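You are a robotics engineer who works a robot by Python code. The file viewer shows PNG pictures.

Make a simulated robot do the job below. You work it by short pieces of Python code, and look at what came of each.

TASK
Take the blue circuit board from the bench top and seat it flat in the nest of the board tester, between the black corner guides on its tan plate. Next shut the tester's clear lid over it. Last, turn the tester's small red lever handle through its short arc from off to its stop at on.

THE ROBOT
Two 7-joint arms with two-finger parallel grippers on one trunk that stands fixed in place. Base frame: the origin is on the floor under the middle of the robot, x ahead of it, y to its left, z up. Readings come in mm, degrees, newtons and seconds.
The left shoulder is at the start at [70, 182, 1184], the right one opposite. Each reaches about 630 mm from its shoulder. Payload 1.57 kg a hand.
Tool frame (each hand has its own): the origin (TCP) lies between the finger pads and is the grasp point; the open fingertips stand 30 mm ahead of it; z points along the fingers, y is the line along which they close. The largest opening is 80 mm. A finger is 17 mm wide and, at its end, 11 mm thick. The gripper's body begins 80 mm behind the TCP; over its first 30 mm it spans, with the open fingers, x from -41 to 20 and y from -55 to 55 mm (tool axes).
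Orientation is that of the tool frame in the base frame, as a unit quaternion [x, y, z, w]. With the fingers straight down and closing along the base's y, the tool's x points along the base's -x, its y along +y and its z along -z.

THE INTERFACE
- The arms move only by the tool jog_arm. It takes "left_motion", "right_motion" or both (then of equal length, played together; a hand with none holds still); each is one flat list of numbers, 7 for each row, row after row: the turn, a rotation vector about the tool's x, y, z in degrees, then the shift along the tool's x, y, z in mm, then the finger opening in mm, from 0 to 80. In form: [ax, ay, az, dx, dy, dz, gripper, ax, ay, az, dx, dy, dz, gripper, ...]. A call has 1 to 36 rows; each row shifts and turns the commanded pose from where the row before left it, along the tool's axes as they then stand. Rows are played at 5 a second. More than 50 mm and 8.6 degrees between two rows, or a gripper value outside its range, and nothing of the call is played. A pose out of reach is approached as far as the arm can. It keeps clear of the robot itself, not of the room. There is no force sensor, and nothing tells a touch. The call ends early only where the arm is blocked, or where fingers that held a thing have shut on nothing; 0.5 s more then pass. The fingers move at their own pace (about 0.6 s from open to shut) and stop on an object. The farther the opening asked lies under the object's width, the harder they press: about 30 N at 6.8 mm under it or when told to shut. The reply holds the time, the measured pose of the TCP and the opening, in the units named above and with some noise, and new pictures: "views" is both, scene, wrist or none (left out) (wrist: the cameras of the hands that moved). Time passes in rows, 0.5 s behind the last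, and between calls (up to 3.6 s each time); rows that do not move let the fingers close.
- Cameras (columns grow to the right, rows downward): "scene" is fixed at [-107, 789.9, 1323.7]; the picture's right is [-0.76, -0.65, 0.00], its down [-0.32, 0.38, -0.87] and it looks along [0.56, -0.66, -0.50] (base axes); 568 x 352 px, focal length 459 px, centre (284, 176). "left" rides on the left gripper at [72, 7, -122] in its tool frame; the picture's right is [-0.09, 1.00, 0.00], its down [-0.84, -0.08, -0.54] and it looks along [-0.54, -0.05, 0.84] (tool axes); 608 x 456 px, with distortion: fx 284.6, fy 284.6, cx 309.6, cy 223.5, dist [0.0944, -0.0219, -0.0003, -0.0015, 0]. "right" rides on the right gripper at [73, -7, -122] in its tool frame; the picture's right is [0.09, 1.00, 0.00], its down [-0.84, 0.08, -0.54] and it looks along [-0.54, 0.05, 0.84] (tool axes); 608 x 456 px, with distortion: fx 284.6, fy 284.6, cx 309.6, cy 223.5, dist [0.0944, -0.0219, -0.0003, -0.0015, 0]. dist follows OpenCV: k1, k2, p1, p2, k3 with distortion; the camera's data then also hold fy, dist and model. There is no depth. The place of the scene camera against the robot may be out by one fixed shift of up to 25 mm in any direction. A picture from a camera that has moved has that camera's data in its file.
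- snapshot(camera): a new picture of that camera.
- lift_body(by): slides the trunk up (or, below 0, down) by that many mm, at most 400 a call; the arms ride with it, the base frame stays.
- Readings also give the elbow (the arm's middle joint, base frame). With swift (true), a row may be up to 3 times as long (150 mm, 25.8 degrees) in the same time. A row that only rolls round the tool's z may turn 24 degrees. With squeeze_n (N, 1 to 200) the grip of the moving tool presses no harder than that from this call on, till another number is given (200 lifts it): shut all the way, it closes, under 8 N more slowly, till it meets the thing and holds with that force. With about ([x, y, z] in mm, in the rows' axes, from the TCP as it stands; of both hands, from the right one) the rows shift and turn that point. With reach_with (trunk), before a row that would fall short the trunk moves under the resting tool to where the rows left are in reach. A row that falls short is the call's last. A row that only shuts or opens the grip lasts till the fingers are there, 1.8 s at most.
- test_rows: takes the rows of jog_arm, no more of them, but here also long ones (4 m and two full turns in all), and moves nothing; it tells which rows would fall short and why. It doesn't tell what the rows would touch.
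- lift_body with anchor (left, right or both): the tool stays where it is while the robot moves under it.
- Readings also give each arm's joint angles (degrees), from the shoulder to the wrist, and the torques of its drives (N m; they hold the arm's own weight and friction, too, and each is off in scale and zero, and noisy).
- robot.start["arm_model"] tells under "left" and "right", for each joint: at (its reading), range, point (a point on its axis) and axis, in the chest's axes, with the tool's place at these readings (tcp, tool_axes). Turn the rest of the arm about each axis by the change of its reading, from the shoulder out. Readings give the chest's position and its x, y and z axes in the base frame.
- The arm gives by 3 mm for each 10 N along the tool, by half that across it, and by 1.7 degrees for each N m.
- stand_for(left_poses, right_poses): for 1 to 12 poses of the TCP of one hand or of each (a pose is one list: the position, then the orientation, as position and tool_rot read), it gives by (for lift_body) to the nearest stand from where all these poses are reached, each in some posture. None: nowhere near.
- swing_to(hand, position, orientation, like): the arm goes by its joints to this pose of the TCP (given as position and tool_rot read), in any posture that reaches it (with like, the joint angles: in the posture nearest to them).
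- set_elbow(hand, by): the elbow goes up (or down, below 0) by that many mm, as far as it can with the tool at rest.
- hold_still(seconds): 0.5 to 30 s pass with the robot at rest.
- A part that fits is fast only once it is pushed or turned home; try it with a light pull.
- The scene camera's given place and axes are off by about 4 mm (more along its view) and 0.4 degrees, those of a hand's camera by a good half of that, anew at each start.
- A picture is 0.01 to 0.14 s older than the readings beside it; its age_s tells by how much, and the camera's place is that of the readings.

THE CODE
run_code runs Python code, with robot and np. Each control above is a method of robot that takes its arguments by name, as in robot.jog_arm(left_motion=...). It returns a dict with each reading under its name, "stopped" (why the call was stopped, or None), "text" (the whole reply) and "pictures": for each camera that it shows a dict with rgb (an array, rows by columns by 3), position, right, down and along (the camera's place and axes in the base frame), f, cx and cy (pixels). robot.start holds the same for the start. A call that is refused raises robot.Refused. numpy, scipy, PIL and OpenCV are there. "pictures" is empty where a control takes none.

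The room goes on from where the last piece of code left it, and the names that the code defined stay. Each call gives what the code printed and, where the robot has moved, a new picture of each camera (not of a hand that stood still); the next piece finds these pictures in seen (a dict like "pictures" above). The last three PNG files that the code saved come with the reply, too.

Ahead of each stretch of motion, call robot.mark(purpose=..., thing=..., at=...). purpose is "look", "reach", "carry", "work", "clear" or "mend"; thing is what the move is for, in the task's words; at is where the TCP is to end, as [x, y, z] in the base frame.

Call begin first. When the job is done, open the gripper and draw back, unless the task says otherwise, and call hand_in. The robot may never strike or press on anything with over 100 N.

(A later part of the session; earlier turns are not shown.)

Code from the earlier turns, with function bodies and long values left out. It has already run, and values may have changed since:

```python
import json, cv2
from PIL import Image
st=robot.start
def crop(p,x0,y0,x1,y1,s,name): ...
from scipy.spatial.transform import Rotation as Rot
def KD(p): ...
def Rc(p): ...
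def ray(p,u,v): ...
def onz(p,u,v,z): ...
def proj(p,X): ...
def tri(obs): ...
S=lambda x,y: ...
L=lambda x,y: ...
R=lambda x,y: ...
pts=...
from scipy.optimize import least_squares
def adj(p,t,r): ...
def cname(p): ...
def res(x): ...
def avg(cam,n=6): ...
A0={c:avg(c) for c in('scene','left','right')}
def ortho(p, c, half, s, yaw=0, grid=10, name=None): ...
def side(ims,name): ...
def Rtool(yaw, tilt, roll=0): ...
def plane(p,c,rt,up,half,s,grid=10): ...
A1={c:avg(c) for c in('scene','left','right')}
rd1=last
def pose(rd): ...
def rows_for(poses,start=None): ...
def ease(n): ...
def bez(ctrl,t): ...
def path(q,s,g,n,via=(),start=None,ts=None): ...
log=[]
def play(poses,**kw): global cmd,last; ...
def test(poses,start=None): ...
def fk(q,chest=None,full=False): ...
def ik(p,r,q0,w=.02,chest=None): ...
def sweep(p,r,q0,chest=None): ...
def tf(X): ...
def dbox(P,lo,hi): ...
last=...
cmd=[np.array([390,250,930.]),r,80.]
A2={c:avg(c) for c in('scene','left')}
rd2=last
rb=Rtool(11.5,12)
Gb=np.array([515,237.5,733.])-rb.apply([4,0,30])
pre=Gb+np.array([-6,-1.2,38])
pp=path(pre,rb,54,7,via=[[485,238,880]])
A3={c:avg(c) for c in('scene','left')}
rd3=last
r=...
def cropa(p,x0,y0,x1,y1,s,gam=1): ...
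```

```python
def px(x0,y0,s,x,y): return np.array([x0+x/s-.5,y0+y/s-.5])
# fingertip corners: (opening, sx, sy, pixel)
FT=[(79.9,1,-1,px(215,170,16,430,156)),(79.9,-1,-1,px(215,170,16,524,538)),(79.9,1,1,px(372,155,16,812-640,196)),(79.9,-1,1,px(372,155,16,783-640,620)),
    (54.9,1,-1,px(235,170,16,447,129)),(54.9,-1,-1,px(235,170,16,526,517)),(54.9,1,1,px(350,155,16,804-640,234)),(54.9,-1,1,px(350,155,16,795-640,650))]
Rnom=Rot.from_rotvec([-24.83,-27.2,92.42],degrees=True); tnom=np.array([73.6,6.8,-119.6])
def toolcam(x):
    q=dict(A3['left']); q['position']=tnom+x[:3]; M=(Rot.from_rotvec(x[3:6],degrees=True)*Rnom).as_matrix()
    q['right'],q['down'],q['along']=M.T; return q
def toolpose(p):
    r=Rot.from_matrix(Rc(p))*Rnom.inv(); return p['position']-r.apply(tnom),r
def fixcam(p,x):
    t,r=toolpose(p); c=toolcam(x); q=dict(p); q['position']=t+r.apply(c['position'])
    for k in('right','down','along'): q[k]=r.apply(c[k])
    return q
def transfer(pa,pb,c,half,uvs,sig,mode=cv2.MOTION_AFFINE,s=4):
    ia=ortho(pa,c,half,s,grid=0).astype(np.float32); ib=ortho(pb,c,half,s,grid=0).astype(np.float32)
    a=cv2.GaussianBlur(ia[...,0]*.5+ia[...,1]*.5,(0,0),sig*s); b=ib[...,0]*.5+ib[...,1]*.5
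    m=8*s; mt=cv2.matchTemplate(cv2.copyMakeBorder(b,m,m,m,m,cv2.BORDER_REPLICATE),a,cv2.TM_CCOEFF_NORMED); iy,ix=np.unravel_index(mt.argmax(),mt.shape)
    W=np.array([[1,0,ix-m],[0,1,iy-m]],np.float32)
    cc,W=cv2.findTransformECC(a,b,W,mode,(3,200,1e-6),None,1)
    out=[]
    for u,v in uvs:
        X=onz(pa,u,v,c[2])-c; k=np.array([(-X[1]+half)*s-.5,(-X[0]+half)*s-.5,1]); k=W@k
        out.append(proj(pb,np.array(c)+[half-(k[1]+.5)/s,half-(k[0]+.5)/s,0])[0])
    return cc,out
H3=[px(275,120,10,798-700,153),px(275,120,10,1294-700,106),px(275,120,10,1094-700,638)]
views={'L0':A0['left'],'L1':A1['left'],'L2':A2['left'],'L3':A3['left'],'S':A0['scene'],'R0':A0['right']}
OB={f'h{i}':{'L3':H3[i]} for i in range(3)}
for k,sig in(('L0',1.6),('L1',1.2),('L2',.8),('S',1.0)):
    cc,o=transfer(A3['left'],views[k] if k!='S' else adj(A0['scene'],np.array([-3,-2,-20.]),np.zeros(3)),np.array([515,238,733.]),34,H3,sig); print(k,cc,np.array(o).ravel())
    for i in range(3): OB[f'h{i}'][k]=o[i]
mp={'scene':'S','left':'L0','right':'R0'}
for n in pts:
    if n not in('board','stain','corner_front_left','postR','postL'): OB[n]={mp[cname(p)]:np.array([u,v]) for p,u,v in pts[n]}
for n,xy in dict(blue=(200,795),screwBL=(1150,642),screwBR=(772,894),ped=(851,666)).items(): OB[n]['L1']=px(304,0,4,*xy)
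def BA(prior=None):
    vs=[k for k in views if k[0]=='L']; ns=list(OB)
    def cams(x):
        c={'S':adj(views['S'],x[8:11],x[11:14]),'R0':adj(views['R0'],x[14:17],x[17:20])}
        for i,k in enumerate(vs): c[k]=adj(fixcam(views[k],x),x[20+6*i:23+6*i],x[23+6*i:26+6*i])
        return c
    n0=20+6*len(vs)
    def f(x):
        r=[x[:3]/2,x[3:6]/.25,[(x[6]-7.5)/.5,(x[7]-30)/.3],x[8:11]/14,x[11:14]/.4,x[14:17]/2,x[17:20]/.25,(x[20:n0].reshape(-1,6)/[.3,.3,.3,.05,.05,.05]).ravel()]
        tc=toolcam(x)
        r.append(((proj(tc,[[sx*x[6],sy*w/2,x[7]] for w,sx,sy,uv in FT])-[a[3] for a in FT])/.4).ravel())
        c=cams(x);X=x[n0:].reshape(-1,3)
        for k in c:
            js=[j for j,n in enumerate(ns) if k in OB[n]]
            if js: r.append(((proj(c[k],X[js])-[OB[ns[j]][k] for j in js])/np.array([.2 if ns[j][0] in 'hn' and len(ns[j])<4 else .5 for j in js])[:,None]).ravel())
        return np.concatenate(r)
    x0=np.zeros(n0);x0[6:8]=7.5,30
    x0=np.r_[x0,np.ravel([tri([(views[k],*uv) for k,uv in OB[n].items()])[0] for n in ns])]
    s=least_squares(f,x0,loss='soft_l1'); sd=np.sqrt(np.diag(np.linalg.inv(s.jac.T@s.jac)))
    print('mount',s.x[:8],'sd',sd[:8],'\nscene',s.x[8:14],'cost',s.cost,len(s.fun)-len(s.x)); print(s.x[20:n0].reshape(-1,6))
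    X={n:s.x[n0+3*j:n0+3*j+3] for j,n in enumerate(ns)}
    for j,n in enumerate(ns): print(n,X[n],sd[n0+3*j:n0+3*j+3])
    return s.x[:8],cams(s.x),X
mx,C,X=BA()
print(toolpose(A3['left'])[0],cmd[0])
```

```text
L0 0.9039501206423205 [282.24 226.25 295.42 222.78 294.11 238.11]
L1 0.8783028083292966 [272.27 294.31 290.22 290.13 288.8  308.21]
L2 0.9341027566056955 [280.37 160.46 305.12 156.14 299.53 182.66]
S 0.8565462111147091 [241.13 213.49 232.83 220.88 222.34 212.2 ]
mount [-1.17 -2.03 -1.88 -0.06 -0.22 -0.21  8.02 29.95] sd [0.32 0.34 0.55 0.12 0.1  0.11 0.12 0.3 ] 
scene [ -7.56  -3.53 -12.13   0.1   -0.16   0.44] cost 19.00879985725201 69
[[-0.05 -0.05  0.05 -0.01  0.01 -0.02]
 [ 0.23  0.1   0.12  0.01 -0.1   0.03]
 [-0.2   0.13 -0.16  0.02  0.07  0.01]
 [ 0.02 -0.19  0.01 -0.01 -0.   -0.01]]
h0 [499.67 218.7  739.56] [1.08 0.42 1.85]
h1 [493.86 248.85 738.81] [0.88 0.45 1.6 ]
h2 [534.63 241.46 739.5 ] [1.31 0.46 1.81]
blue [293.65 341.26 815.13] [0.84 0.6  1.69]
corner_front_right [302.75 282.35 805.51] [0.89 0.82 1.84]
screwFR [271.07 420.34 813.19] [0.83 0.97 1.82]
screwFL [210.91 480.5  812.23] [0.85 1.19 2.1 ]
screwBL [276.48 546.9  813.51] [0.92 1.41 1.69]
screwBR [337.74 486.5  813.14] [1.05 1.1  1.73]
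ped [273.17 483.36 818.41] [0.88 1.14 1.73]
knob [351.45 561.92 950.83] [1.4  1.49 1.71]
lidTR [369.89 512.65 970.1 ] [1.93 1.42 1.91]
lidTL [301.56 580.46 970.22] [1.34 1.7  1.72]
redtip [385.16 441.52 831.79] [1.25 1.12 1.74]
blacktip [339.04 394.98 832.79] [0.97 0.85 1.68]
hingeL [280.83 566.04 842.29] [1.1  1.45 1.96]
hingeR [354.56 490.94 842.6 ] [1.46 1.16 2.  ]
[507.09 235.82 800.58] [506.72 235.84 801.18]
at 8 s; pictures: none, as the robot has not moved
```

```python
def boardframe(cam,H,z):
    h=[onz(cam,*uv,z) for uv in H]; m=(h[0]+h[1])/2; l=h[1]-h[0]; f=h[2]-m
    yaw=(np.degrees(np.arctan2(l[1],l[0]))-90+np.degrees(np.arctan2(f[1],f[0])))/2
    return m,yaw,np.linalg.norm(l),np.linalg.norm(f)
m,yaw,a,b=boardframe(C['L3'],H3,739.2);print(m,yaw,a,b)
hd=lambda y:np.array([np.cos(np.radians(y)),np.sin(np.radians(y)),0])
rb=Rtool(yaw,12)
def grasp(m,yaw,zlow):
    r=Rtool(yaw,12); c=m+13.5*hd(yaw); c[2]=zlow; return c-r.apply([8,0,30])
g=grasp(m,yaw,744);print(g)
robot.mark(purpose='reach',thing='blue circuit board',at=[float(v) for v in grasp(m,yaw,737.5)])
play(path(g,rb,54,4))
A4={c:avg(c) for c in('scene','left')}; rd4=last
views['L4']=A4['left']
cc,H4=transfer(C['L3'],fixcam(A4['left'],mx),np.array([515,238,739.2]),24,H3,.05);print(cc,H4)
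for i in range(3): OB[f'h{i}']['L4']=H4[i]
mx,C,X=BA()
print(toolpose(A4['left'])[0],cmd[0])
side([ortho(C[k],m+19.5*hd(yaw),40,9,yaw=yaw) for k in('L3','L4')],'a.png')
side([cropa(A['scene'],205,170,260,230,13) for A in(A3,A4)],'b.png')
```

```text
[496.78 233.76 739.2 ] 11.549245342683694 30.748334199473845 38.81846991207091
[511.56 236.78 775.01]
stopped None pos [510.2 237.2 775.3] err [-1.36  0.42  0.29] rot err [-0.02 -0.11 -0.25] grip 54.9
joints [85.7, 30.9, -80.4, 51.5, 76.2, -83.0, 31.6] torques [10.97, 0.38, 1.79, 0.17, -0.2, 0.1, 0.03] elbow [268.8, 273.7, 972.3] chest [2.2, 1.4, 983.7]
0.9580207349449325 [array([282.03, 148.7 ]), array([338.51, 143.53]), array([315.47, 200.68])]
mount [-0.9  -1.96 -1.7  -0.04 -0.33 -0.19  8.03 29.96] sd [0.34 0.3  0.54 0.11 0.1  0.11 0.12 0.3 ] 
scene [ -7.33  -3.34 -13.45   0.03  -0.28   0.37] cost 22.73048377319688 75
[[-0.09 -0.06  0.02 -0.01  0.02 -0.02]
 [ 0.24  0.08  0.15  0.01 -0.16  0.02]
 [-0.11  0.14 -0.1   0.02  0.03  0.01]
 [ 0.17 -0.07  0.34 -0.   -0.03 -0.  ]
 [-0.2  -0.09 -0.5  -0.01  0.03 -0.  ]]
h0 [499.07 218.83 741.56] [1.01 0.29 1.72]
h1 [493.37 248.84 740.73] [0.81 0.34 1.46]
h2 [533.8  241.46 741.64] [1.21 0.33 1.63]
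blue [293.81 341.09 815.94] [0.84 0.57 1.65]
corner_front_right [302.89 282.2  806.42] [0.89 0.81 1.82]
screwFR [271.31 420.07 813.97] [0.83 0.94 1.78]
screwFL [211.33 480.17 812.76] [0.85 1.15 2.08]
screwBL [276.84 546.41 814.1 ] [0.92 1.36 1.65]
screwBR [337.9  486.05 814.  ] [1.04 1.05 1.68]
ped [273.48 482.97 819.03] [0.88 1.1  1.69]
knob [351.48 561.46 951.31] [1.38 1.44 1.67]
lidTR [369.84 512.25 970.63] [1.91 1.38 1.88]
lidTL [301.66 580.05 970.54] [1.33 1.65 1.69]
redtip [385.21 441.08 832.7 ] [1.24 1.07 1.69]
blacktip [339.15 394.67 833.63] [0.96 0.8  1.63]
hingeL [281.14 565.56 842.86] [1.09 1.4  1.92]
hingeR [354.67 490.5  843.41] [1.45 1.11 1.96]
[512.28 236.14 777.38] [511.56 236.78 775.01]
at 9 s; pictures: scene, left, a.png, b.png
```

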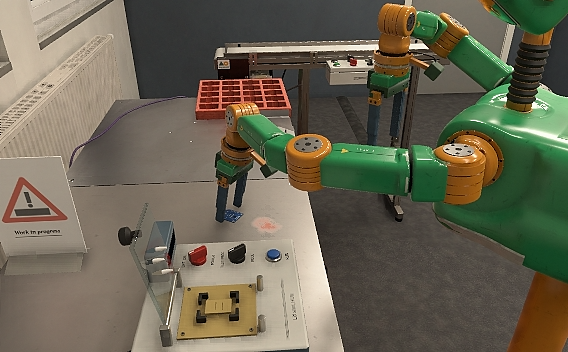

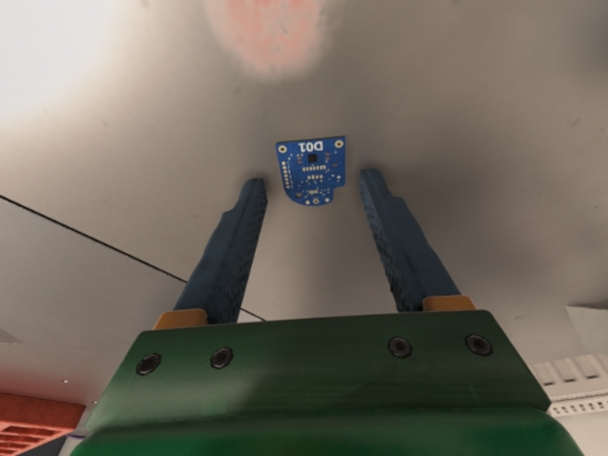

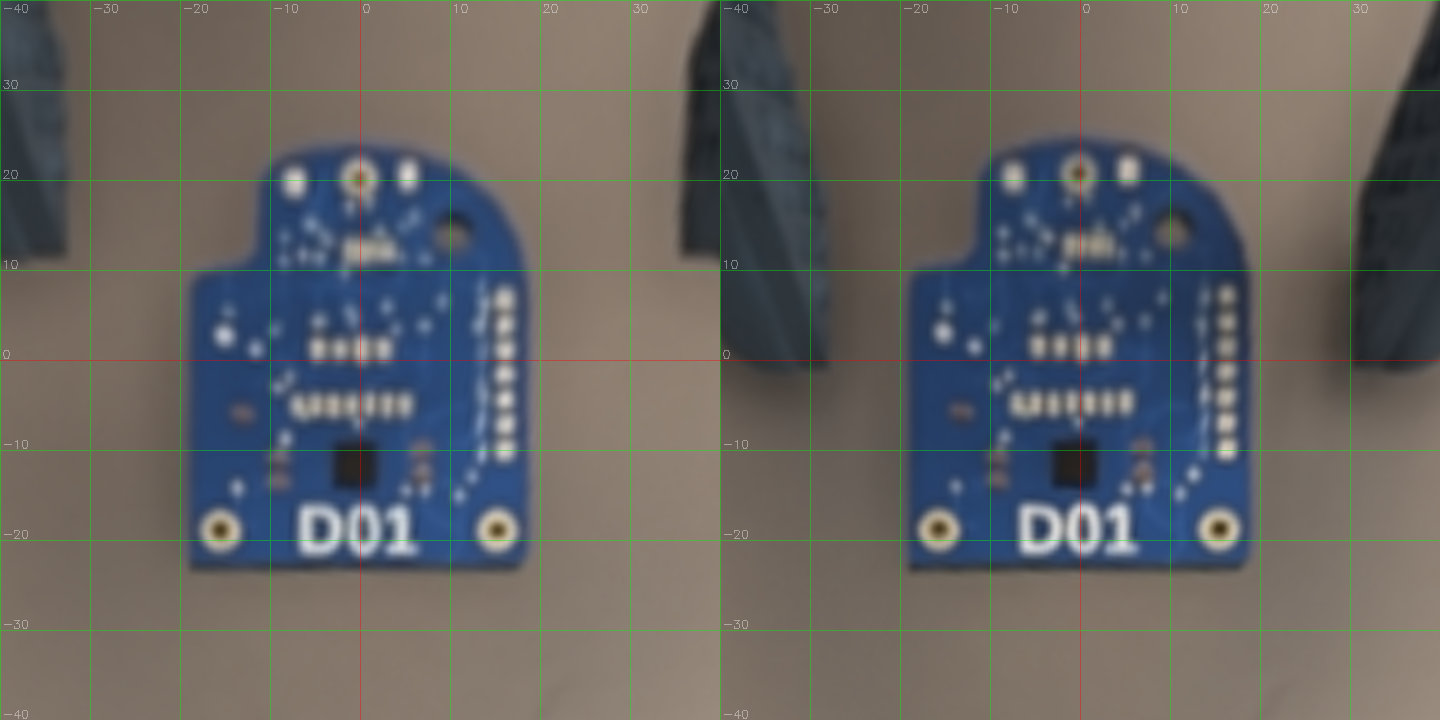

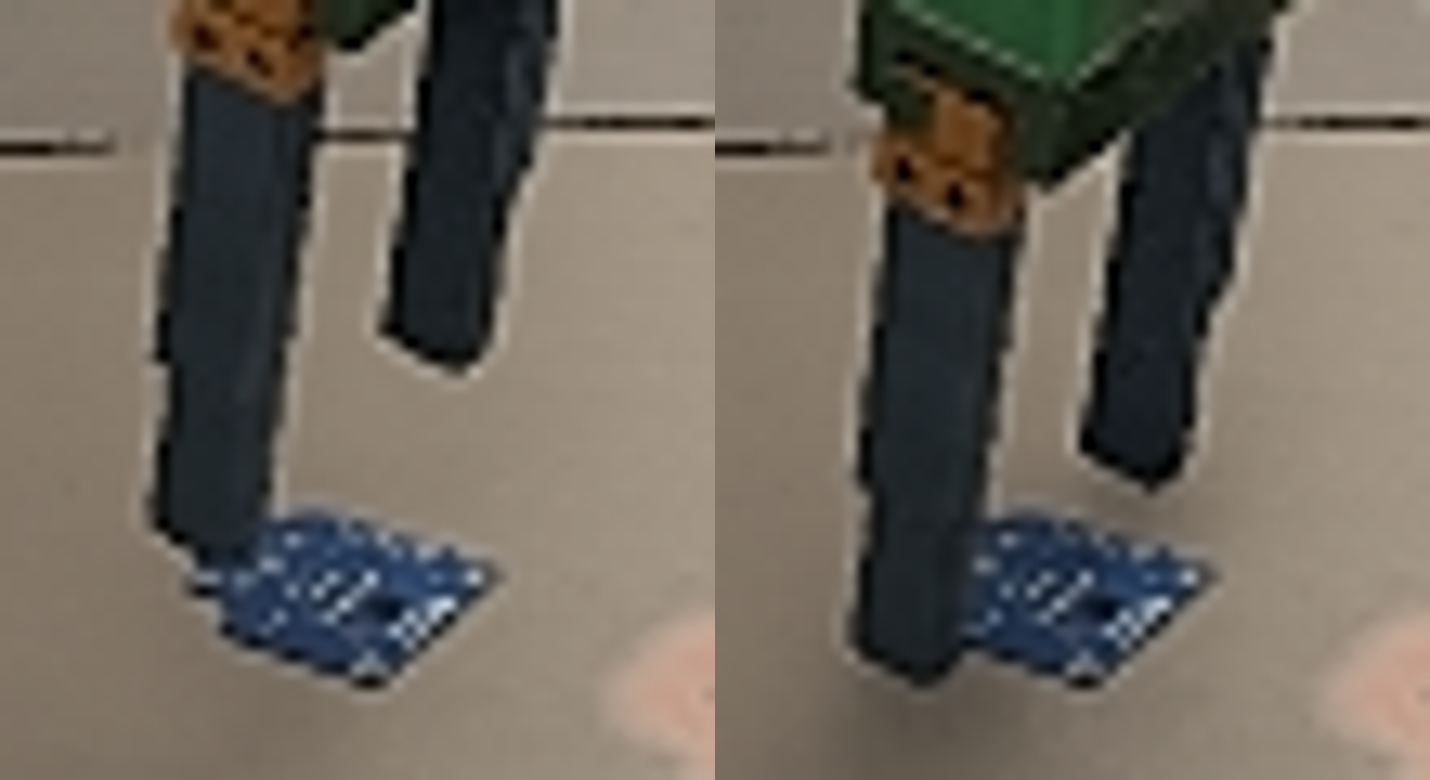

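```python
print(toolpose(seen['left'])[0], toolpose(robot.snapshot(camera='left')['pictures']['left'])[0])
def withpose(p,t,r):
    q=dict(p); q['position']=t+r.apply(tnom); q['right'],q['down'],q['along']=(r*Rnom).as_matrix().T; return q
def fused(p,rd,c=None):
    ps=[toolpose(p),pose(rd)]+([(c[0],c[1])]*2 if c else [])
    return withpose(p,np.mean([a for a,b in ps],0),Rot.concatenate([b for a,b in ps]).mean())
views['L0']=fused(A0['left'],st);views['L1']=fused(A1['left'],rd1);views['L2']=fused(A2['left'],rd2,[np.array([390,250,930.]),Rtool(6,16)])
views['L3']=fused(A3['left'],rd3,log[0][0]);views['L4']=fused(A4['left'],rd4,log[1][0])
SF=[('L3',54.9,-1,-1,px(205,170,13,380,335)),('L3',54.9,1,-1,px(205,170,13,460,374)),('L4',54.9,-1,-1,px(205,170,13,1080-715,456)),('L4',54.9,1,-1,px(205,170,13,1158-715,494)),
    ('L0',79.9,-1,-1,px(280,0,9,513,712)),('L0',79.9,1,-1,px(280,0,9,606,731))]
def BA(show=None):
    vs=[k for k in views if k[0]=='L']; ns=list(OB)
    def tp(x,k):
        i=vs.index(k); t,r=toolpose(views[k]); return t+x[20+6*i:23+6*i],Rot.from_rotvec(x[23+6*i:26+6*i],degrees=True)*r
    def cams(x):
        c={'S':adj(views['S'],x[8:11],x[11:14]),'R0':adj(views['R0'],x[14:17],x[17:20])}
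        for k in vs: c[k]=fixcam(withpose(views[k],*tp(x,k)),x)
        return c
    n0=20+6*len(vs)
    def f(x):
        r=[x[:3]/2,x[3:6]/.25,[(x[6]-8)/.5,(x[7]-30)/.3],x[8:11]/14,x[11:14]/.4,x[14:17]/2,x[17:20]/.25,(x[20:n0].reshape(-1,6)/[.5,.5,.5,.12,.12,.12]).ravel()]
        tc=toolcam(x)
        r.append(((proj(tc,[[sx*x[6],sy*w/2,x[7]] for w,sx,sy,uv in FT])-[a[3] for a in FT])/.3).ravel())
        c=cams(x);X=x[n0:].reshape(-1,3)
        for k,w,sx,sy,uv in SF:
            t,q=tp(x,k); r.append((proj(c['S'],t+q.apply([sx*x[6],sy*w/2,x[7]]))[0]-uv)/.35)
        for k in c:
            js=[j for j,n in enumerate(ns) if k in OB[n]]
            if js: r.append(((proj(c[k],X[js])-[OB[ns[j]][k] for j in js])/np.array([.2 if ns[j][0] in 'hn' and len(ns[j])<4 else .5 for j in js])[:,None]).ravel())
        r.append([(X[0,2]-X[1,2])/.05,(X[0,2]-X[2,2])/.05])
        sc=[j for j,n in enumerate(ns) if n.startswith('screw')]; r.append((X[sc[1:],2]-X[sc[0],2])/.05)
        return np.concatenate(r)
    x0=np.zeros(n0);x0[6:8]=8,30
    x0=np.r_[x0,np.ravel([tri([(views[k],*uv) for k,uv in OB[n].items()])[0] for n in ns])]
    s=least_squares(f,x0);s=least_squares(f,s.x,loss='soft_l1',max_nfev=30); sd=np.sqrt(np.diag(np.linalg.inv(s.jac.T@s.jac)))
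    print('mount',s.x[:8],'sd',sd[:8],'\nscene',s.x[8:14],'cost',s.cost,len(s.fun)-len(s.x)); print(s.x[20:n0].reshape(-1,6))
    X={n:s.x[n0+3*j:n0+3*j+3] for j,n in enumerate(ns)}
    for j,n in enumerate(ns):
        if show is None or n.startswith(show): print(n,X[n],sd[n0+3*j:n0+3*j+3])
    return s.x[:8],cams(s.x),X,{k:tp(s.x,k) for k in vs}
mx,C,X,TP=BA(('h','ped'))
t,q=TP['L4'];print(t,'low corner',t+q.apply([8,0,30]))
m,yaw,a,b=boardframe(C['L4'],H4,X['h0'][2]);print(m,yaw,a,b,grasp(m,yaw,m[2]-1.6))
```

```text
[512.28 236.14 777.38] [512.28 236.14 777.38]
mount [-1.   -1.92 -1.96 -0.04 -0.26 -0.16  8.07 29.98] sd [0.37 0.37 0.48 0.13 0.13 0.11 0.1  0.3 ] 
scene [-7.41 -3.81 -7.43  0.04  0.16  0.57] cost 25.665533955643845 92
[[-0.04  0.01 -0.11  0.03 -0.01 -0.02]
 [ 0.28  0.11  0.41  0.05 -0.1   0.03]
 [-0.16 -0.1  -0.17 -0.02  0.07 -0.03]
 [-0.54  0.23  0.    0.01  0.02  0.01]
 [ 0.34 -0.28  0.03 -0.01 -0.01 -0.  ]]
h0 [498.56 219.15 740.78] [0.65 0.4  0.79]
h1 [492.39 249.11 740.77] [0.63 0.41 0.79]
h2 [533.37 241.85 740.78] [0.76 0.43 0.79]
ped [272.61 482.62 819.79] [0.94 1.17 1.91]
hingeL [280.43 565.4  843.32] [1.2  1.57 2.11]
hingeR [353.98 490.47 843.77] [1.58 1.16 2.05]
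[511.74 236.45 775.71] low corner [510.22 236.12 744.7 ]
[495.47 234.13 740.78] 11.58393099146452 30.567696973223885 38.64175343222399 [510.25 237.16 770.19]
at 9 s; pictures: none, as the robot has not moved
```

```python
g=cmd[0]+1.0*hd(yaw+90)-.3*hd(yaw)+[0,0,-5.8]
robot.mark(purpose='reach',thing='blue circuit board',at=[float(v) for v in g])
play(path(g,rb,54,2))
A5={c:avg(c) for c in('scene','left')}; rd5=last
views['L5']=fused(A5['left'],rd5,cmd)
def holes(p,guess):
    # sub-pixel centres of the board's three plated holes, by fitting the close picture A4 to p
    pa=A4['left']; c=m+19.5*hd(yaw); s=5; half=26
    ref=ortho(C['L4'],c,half,s,yaw=yaw,grid=0).astype(np.float32)[...,:2].mean(2)
    up=hd(yaw);rt=hd(yaw-90)
    k=np.array([[((onz(C['L4'],*uv,m[2])-c)@rt+half)*s-.5,(half-(onz(C['L4'],*uv,m[2])-c)@up)*s-.5] for uv in H4],np.float32)
    cs=np.array([[0,0],[259,0],[259,259],[0,259]],np.float32)
    Xs=[c+rt*((a+.5)/s-half)+up*(half-(b+.5)/s) for a,b in cs]
    W=np.vstack([cv2.getAffineTransform(np.float32(H4),np.float32(guess)),[0,0,1]])@cv2.getPerspectiveTransform(cs,np.float32(proj(C['L4'],Xs)))
    im=np.float32(p['rgb'])[...,:2].mean(2)
    yy,xx=np.mgrid[:260,:260]; a=(xx+.5)/s-half;b=half-(yy+.5)/s
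    mask=(abs(a)<17.7)&(b>-21.6)&((b<8)|((a>-9.5)&(np.hypot(a,b-5.5)<17.3)))
    P=np.stack([xx[mask],yy[mask]],1).astype(np.float64)[::2]; val=ref[mask][::2]
    from scipy.ndimage import map_coordinates,spline_filter
    imf=spline_filter(im,3); c0=cv2.perspectiveTransform(cs[None],W)[0]
    def Wof(x): return cv2.getPerspectiveTransform(cs,np.float32(c0+x[:8].reshape(4,2)))
    def f(x):
        uv=cv2.perspectiveTransform(P[None],Wof(x))[0]; v=map_coordinates(imf,[uv[:,1],uv[:,0]],order=3,prefilter=False)
        return v*(1+x[8]+x[10]*(P[:,1]-130)/130+x[11]*(P[:,0]-130)/130)+x[9]*20-val
    x=np.zeros(12)
    for it in range(25):
        r0=f(x);J=np.stack([(f(x+np.eye(12)[i]*.05)-r0)/.05 for i in range(12)],1); x-=np.linalg.lstsq(J,r0,rcond=None)[0]
    return f(x).std(),cv2.perspectiveTransform(k[None],Wof(x))[0].astype(float)
gs=proj(fixcam(views['L5'],mx),[X[f'h{i}'] for i in range(3)])
e,H5=holes(A5['left'],gs);print(e,gs,H5)
for i in range(3): OB[f'h{i}']['L5']=H5[i]
mx,C,X,TP=BA(('h0','h1','h2','ped'))
m,yaw,a,b=boardframe(C['L4'],H4,X['h0'][2])
for k in('L4','L5'): t,q=TP[k];print(t,'low corner',t+q.apply([8,0,30]))
print(toolpose(A5['left'])[0],cmd[0])
side([ortho(C[k],m+19.5*hd(yaw),40,9,yaw=yaw) for k in('L4','L5')],'a.png')
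side([cropa(A['scene'],205,170,260,230,13) for A in(A4,A5)],'b.png')
```

```text
stopped None pos [512.1 236.2 771.2] err [ 1.04 -1.5   1.99] rot err [ 0.11 -0.34 -0.23] grip 55.3
joints [85.0, 30.9, -80.4, 51.4, 75.8, -82.2, 31.5] torques [8.45, 0.0, 1.05, -0.06, 0.13, -0.24, 0.0] elbow [265.7, 278.5, 969.2] chest [1.6, 1.0, 983.8]
4.219661762489256 [[280.43 153.75]
 [338.26 148.42]
 [314.77 205.91]] [[281.   151.96]
 [338.59 146.63]
 [315.21 204.05]]
mount [-1.11 -1.97 -2.04 -0.05 -0.21 -0.17  8.07 29.98] sd [0.35 0.35 0.48 0.12 0.12 0.11 0.1  0.3 ] 
scene [-7.41 -3.51 -7.08  0.04  0.19  0.57] cost 27.460592716091668 98
[[-0.01 -0.   -0.11  0.03 -0.01 -0.02]
 [ 0.23  0.12  0.39  0.05 -0.09  0.04]
 [-0.2  -0.08 -0.22 -0.01  0.09 -0.02]
 [-0.73  0.3  -0.17  0.01  0.03  0.02]
 [ 0.16 -0.2  -0.2  -0.01  0.    0.  ]
 [ 0.25 -0.14  0.84 -0.   -0.03 -0.01]]
h0 [498.42 219.22 740.47] [0.56 0.33 0.79]
h1 [492.25 249.19 740.47] [0.53 0.33 0.79]
h2 [533.18 241.94 740.47] [0.66 0.35 0.8 ]
ped [272.49 482.76 819.64] [0.92 1.15 1.9 ]
[511.56 236.53 775.48] low corner [510.03 236.2  744.47]
[511.96 236.87 771.46] low corner [510.5  236.58 740.45]
[512.6  236.44 772.87] [511.06 237.7  769.21]
at 9 s; pictures: scene, left, a.png, b.png
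```

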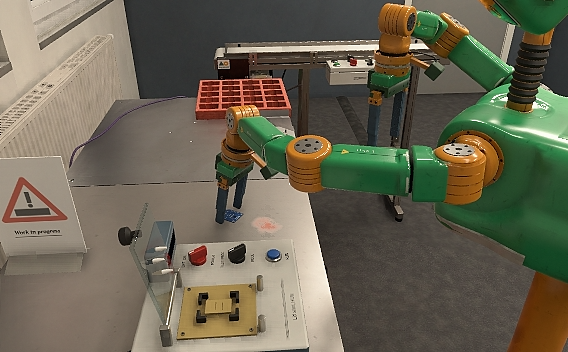

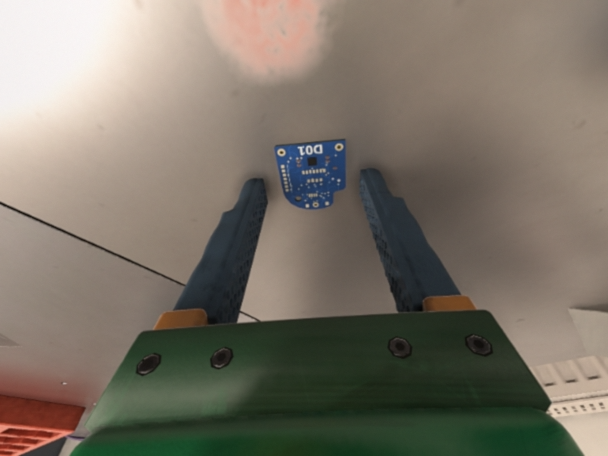

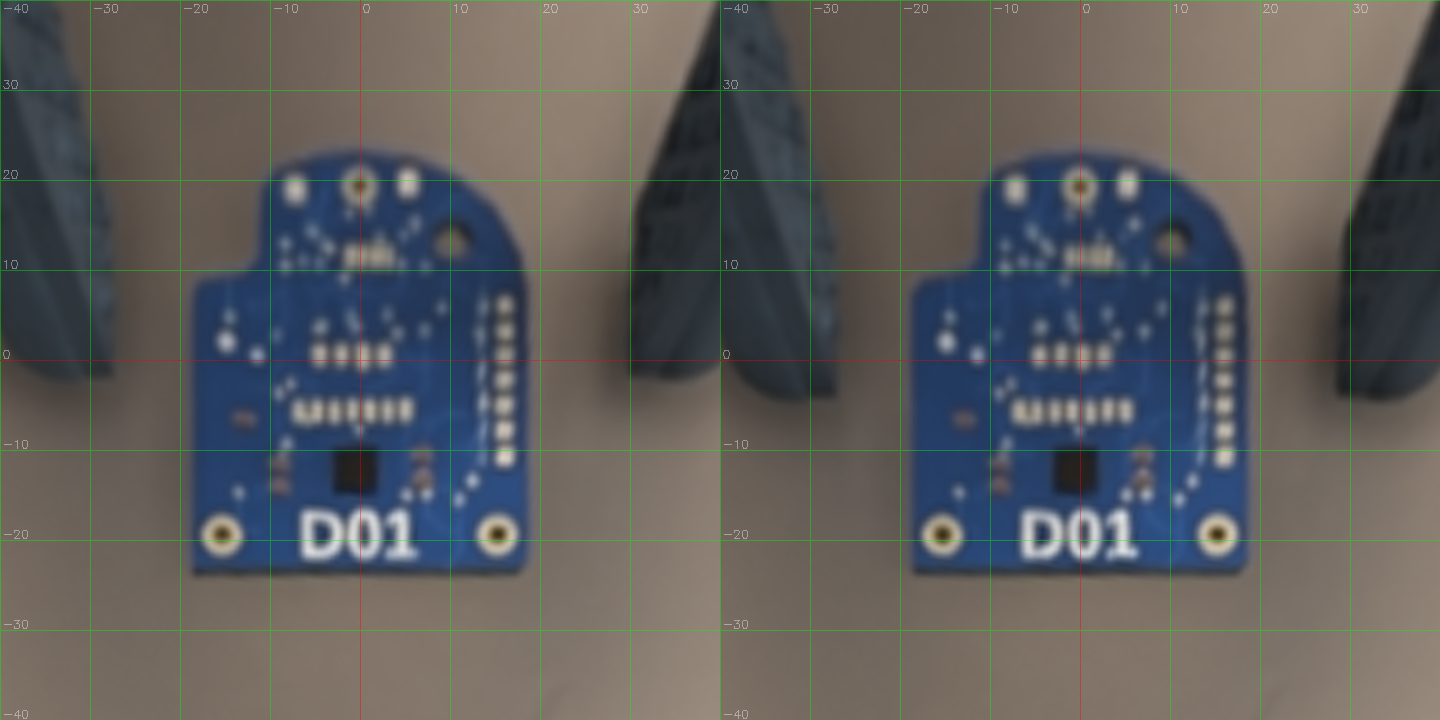

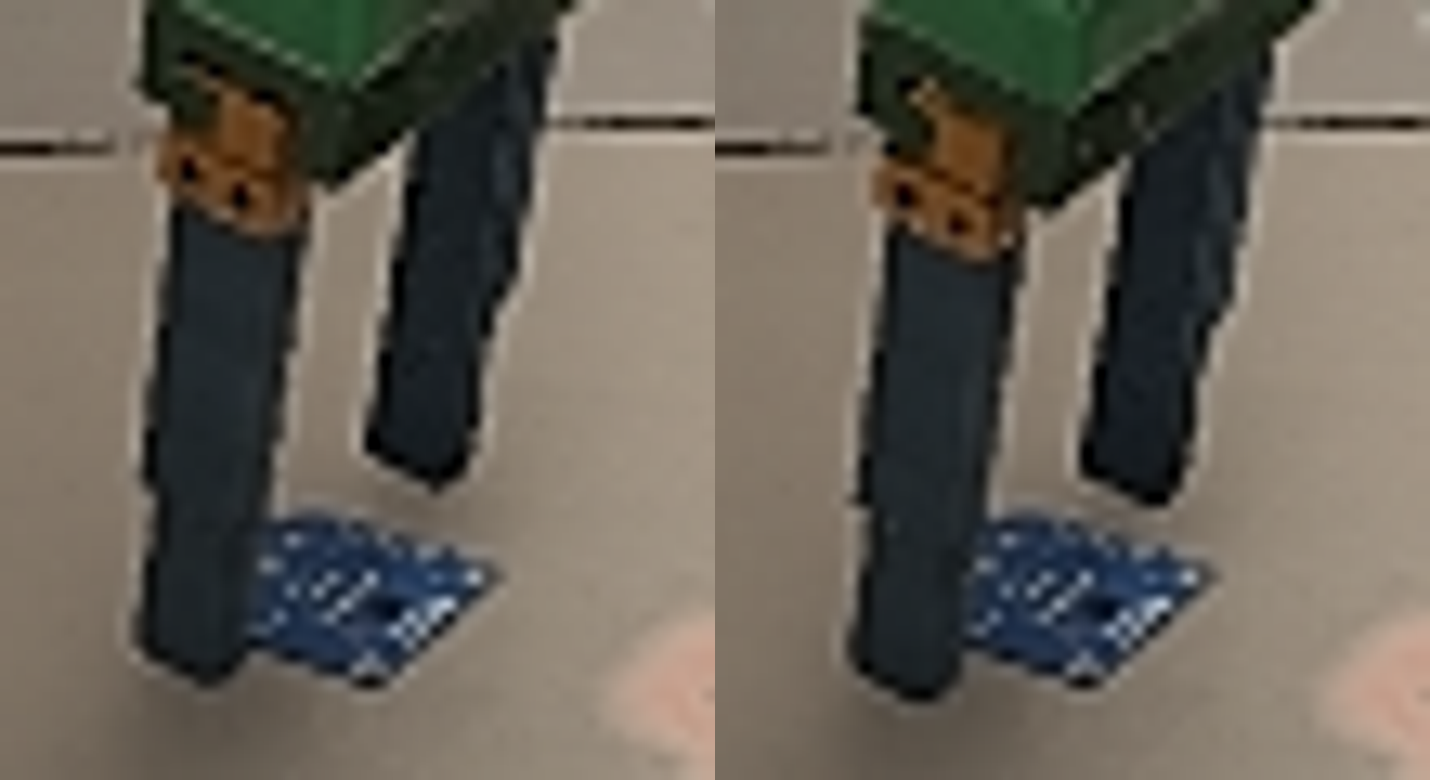

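```python
g=cmd[0]+[0,0,1.4]
robot.mark(purpose='reach',thing='blue circuit board',at=[float(v) for v in g])
play([(g,rb,46),(g,rb,0)],squeeze_n=15)
A6={c:avg(c) for c in('scene','left')}; rd6=last
e,H6=holes(A6['left'],H5);print(e,H6)
side([cropa(A['left'],255,125,375,225,6) for A in(A5,A6)],'a.png')
side([cropa(A['scene'],205,170,260,230,13) for A in(A5,A6)],'b.png')
```

```text
stopped None pos [511.6 236.3 769.6] err [ 0.54 -1.4  -1.01] rot err [-0.07  0.23 -0.13] grip 37.2
joints [85.1, 30.6, -80.3, 50.7, 76.0, -82.6, 31.2] torques [10.16, 0.53, 1.47, 0.42, -0.04, 0.1, 0.04] elbow [269.7, 272.3, 971.6] chest [1.7, 1.4, 983.7]
8.517192901724636 [[279.81 153.22]
 [337.09 148.25]
 [313.87 205.32]]
at 11 s; pictures: scene, left, a.png, b.png
```

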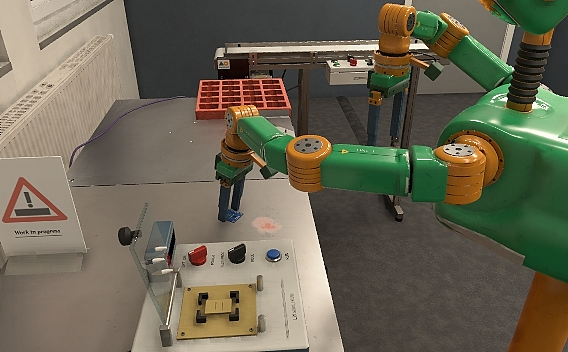

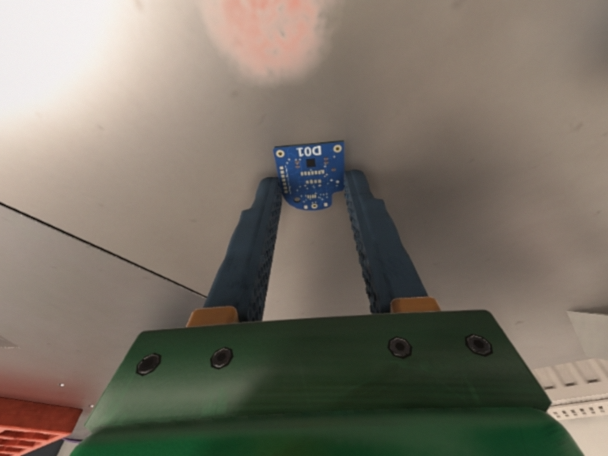

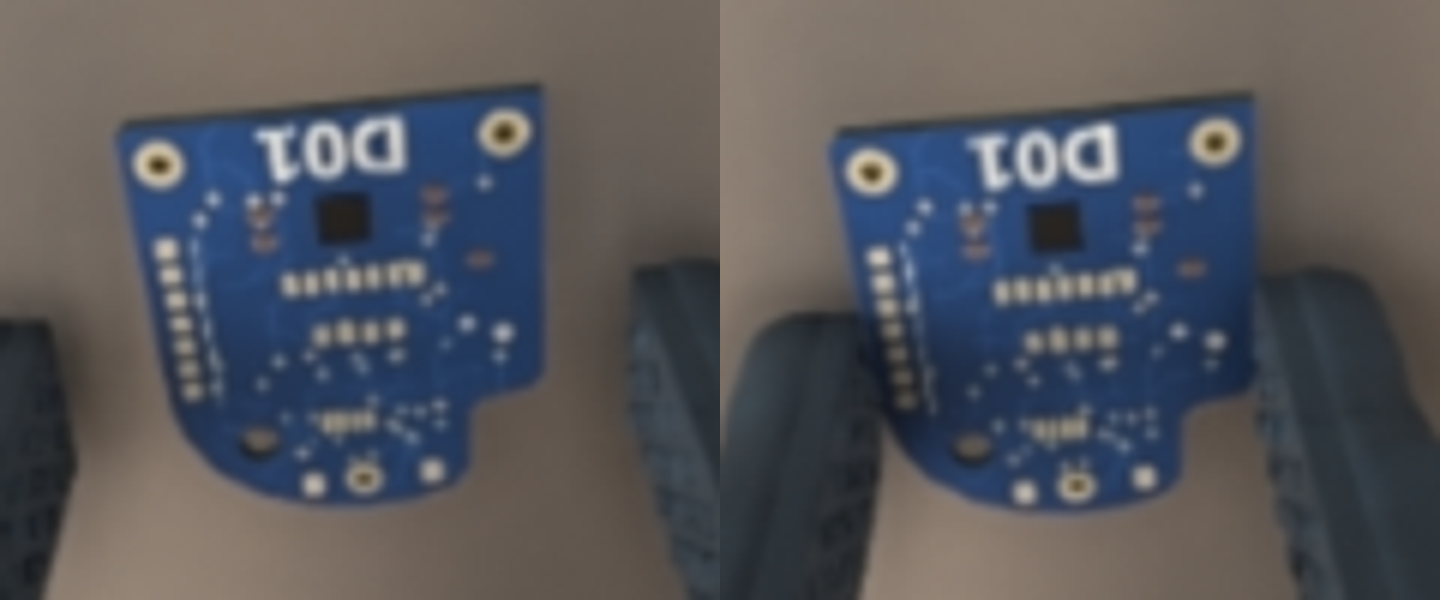

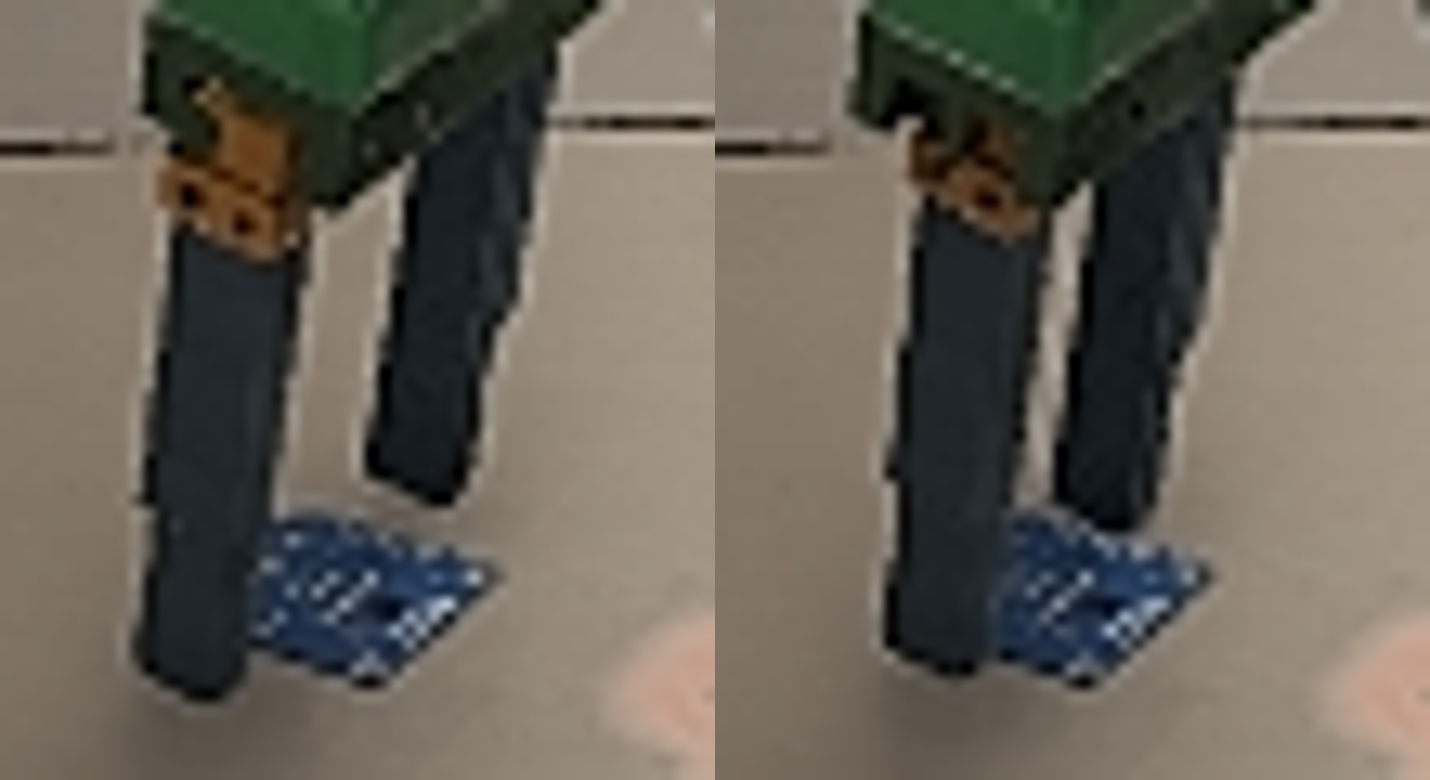

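```python
robot.mark(purpose='carry',thing='blue circuit board',at=[271,481,850])
last=robot.lift_body(by=130); print(last['text'])
cmd=[cmd[0]+[0,0,130],cmd[1],0]
A7={c:avg(c) for c in('scene','left')}; rd7=last
e,H7=holes(A7['left'],H6);print(e,H7)
side([cropa(A['left'],255,125,375,225,6) for A in(A6,A7)],'a.png')
rn=Rtool(45,12)
pn=np.array([270.5,481,885.])
pp=path(pn,rn,0,14,via=[[300,450,915]])
test(pp+[(pn+[0,0,-36],rn,0)])
```

```text
time_s: 12.9
left_position: [511.2, 238.4, 898.8]
left_tool_rot: [-0.099, 0.99, 0.009, 0.102]
left_gripper_width: 37.2
left_joint angles: [86.0, 30.8, -82.7, 50.9, 77.9, -81.6, 31.6]
left_joint torques: [12.24, 0.57, 1.8, 0.33, -0.07, 0.06, 0.03]
left_elbow: [267.9, 273.5, 1101.4]
right_position: [278.1, 22.7, 1071.1]
right_tool_rot: [-0.001, 1.0, -0.001, 0.0]
right_gripper_width: 80.1
right_joint angles: [118.5, 2.9, -77.0, 87.6, -61.3, 104.0, -88.4]
right_joint torques: [4.76, 0.97, 2.4, -1.57, 0.01, 0.01, 0.02]
right_elbow: [262.3, -169.8, 1223.0]
trunk travel left (down, up): [-751.0, 189.0]
chest position: [2.6, 2.4, 1113.1]
chest axes: [[1.0, 0.0, -0.0033], [0.0, 1.0, -0.0013], [0.0033, 0.0013, 1.0]]
8.930998360187484 [[279.81 153.27]
 [337.08 148.25]
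 [313.86 205.33]]
every row is in reach
at 13 s; pictures: scene, right, left, a.png
```

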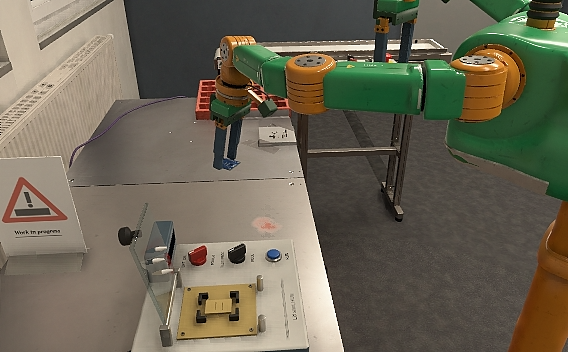

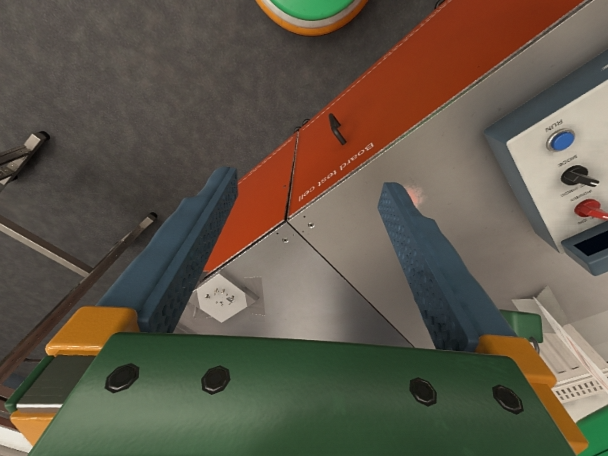

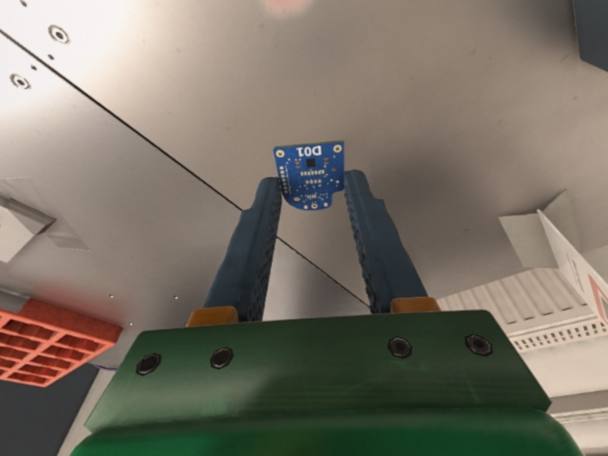

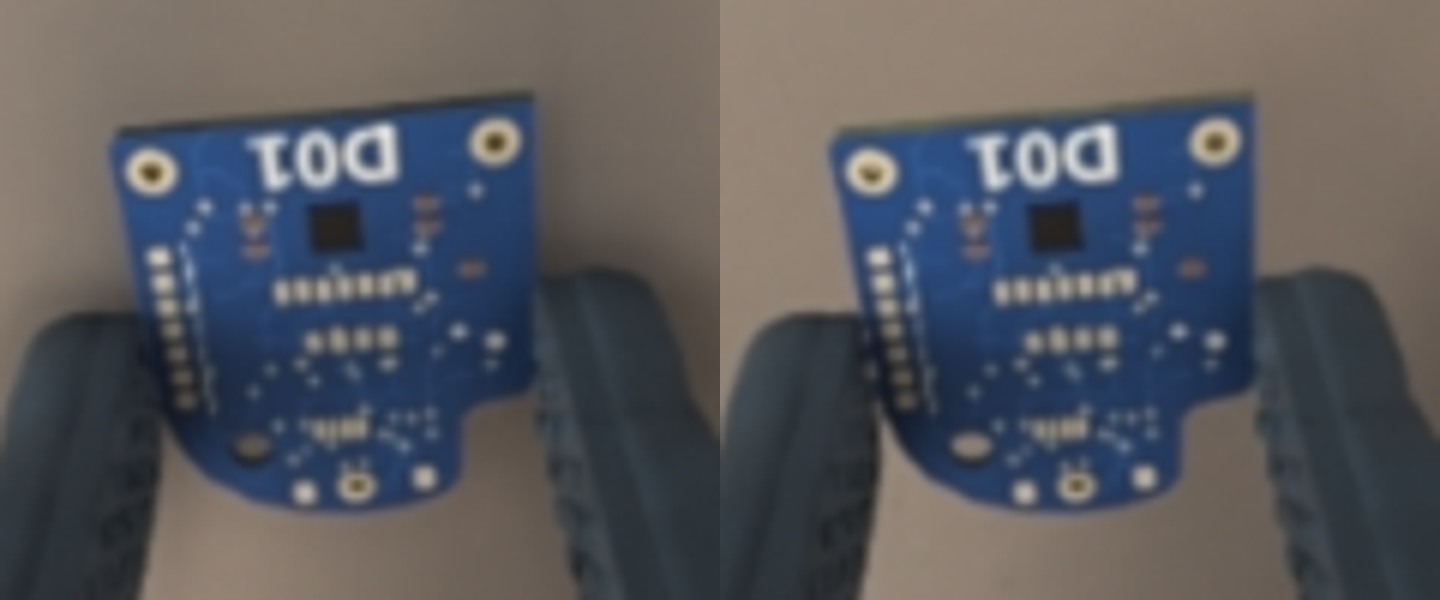

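```python
robot.mark(purpose='carry',thing='blue circuit board',at=[271,481,850])
play(pp)
A8={c:avg(c) for c in('scene','left')}; rd8=last
views['L8']=fused(A8['left'],rd8,cmd)
e,H8=holes(A8['left'],H7);print(e,H8)
Image.fromarray(cropa(A8['left'],220,60,410,230,6)).save('a.png')
side([ortho(p,[272.5,482.8,814],60,6,yaw=45) for p in(C['L1'],fixcam(views['L8'],mx))],'b.png')
```

```text
stopped None pos [270.  481.2 884.3] err [-0.5  0.2 -0.7] rot err [-0.12  0.02 -0.08] grip 37.2
joints [73.3, 103.4, -82.9, 95.9, 85.1, -71.0, 39.5] torques [2.66, 1.96, 2.41, -0.06, -0.21, 0.15, 0.04] elbow [41.8, 401.3, 1125.8] chest [1.8, 3.3, 1113.2]
8.571279757589984 [[279.75 153.23]
 [337.08 148.27]
 [313.86 205.24]]
at 16 s; pictures: scene, left, a.png, b.png
```

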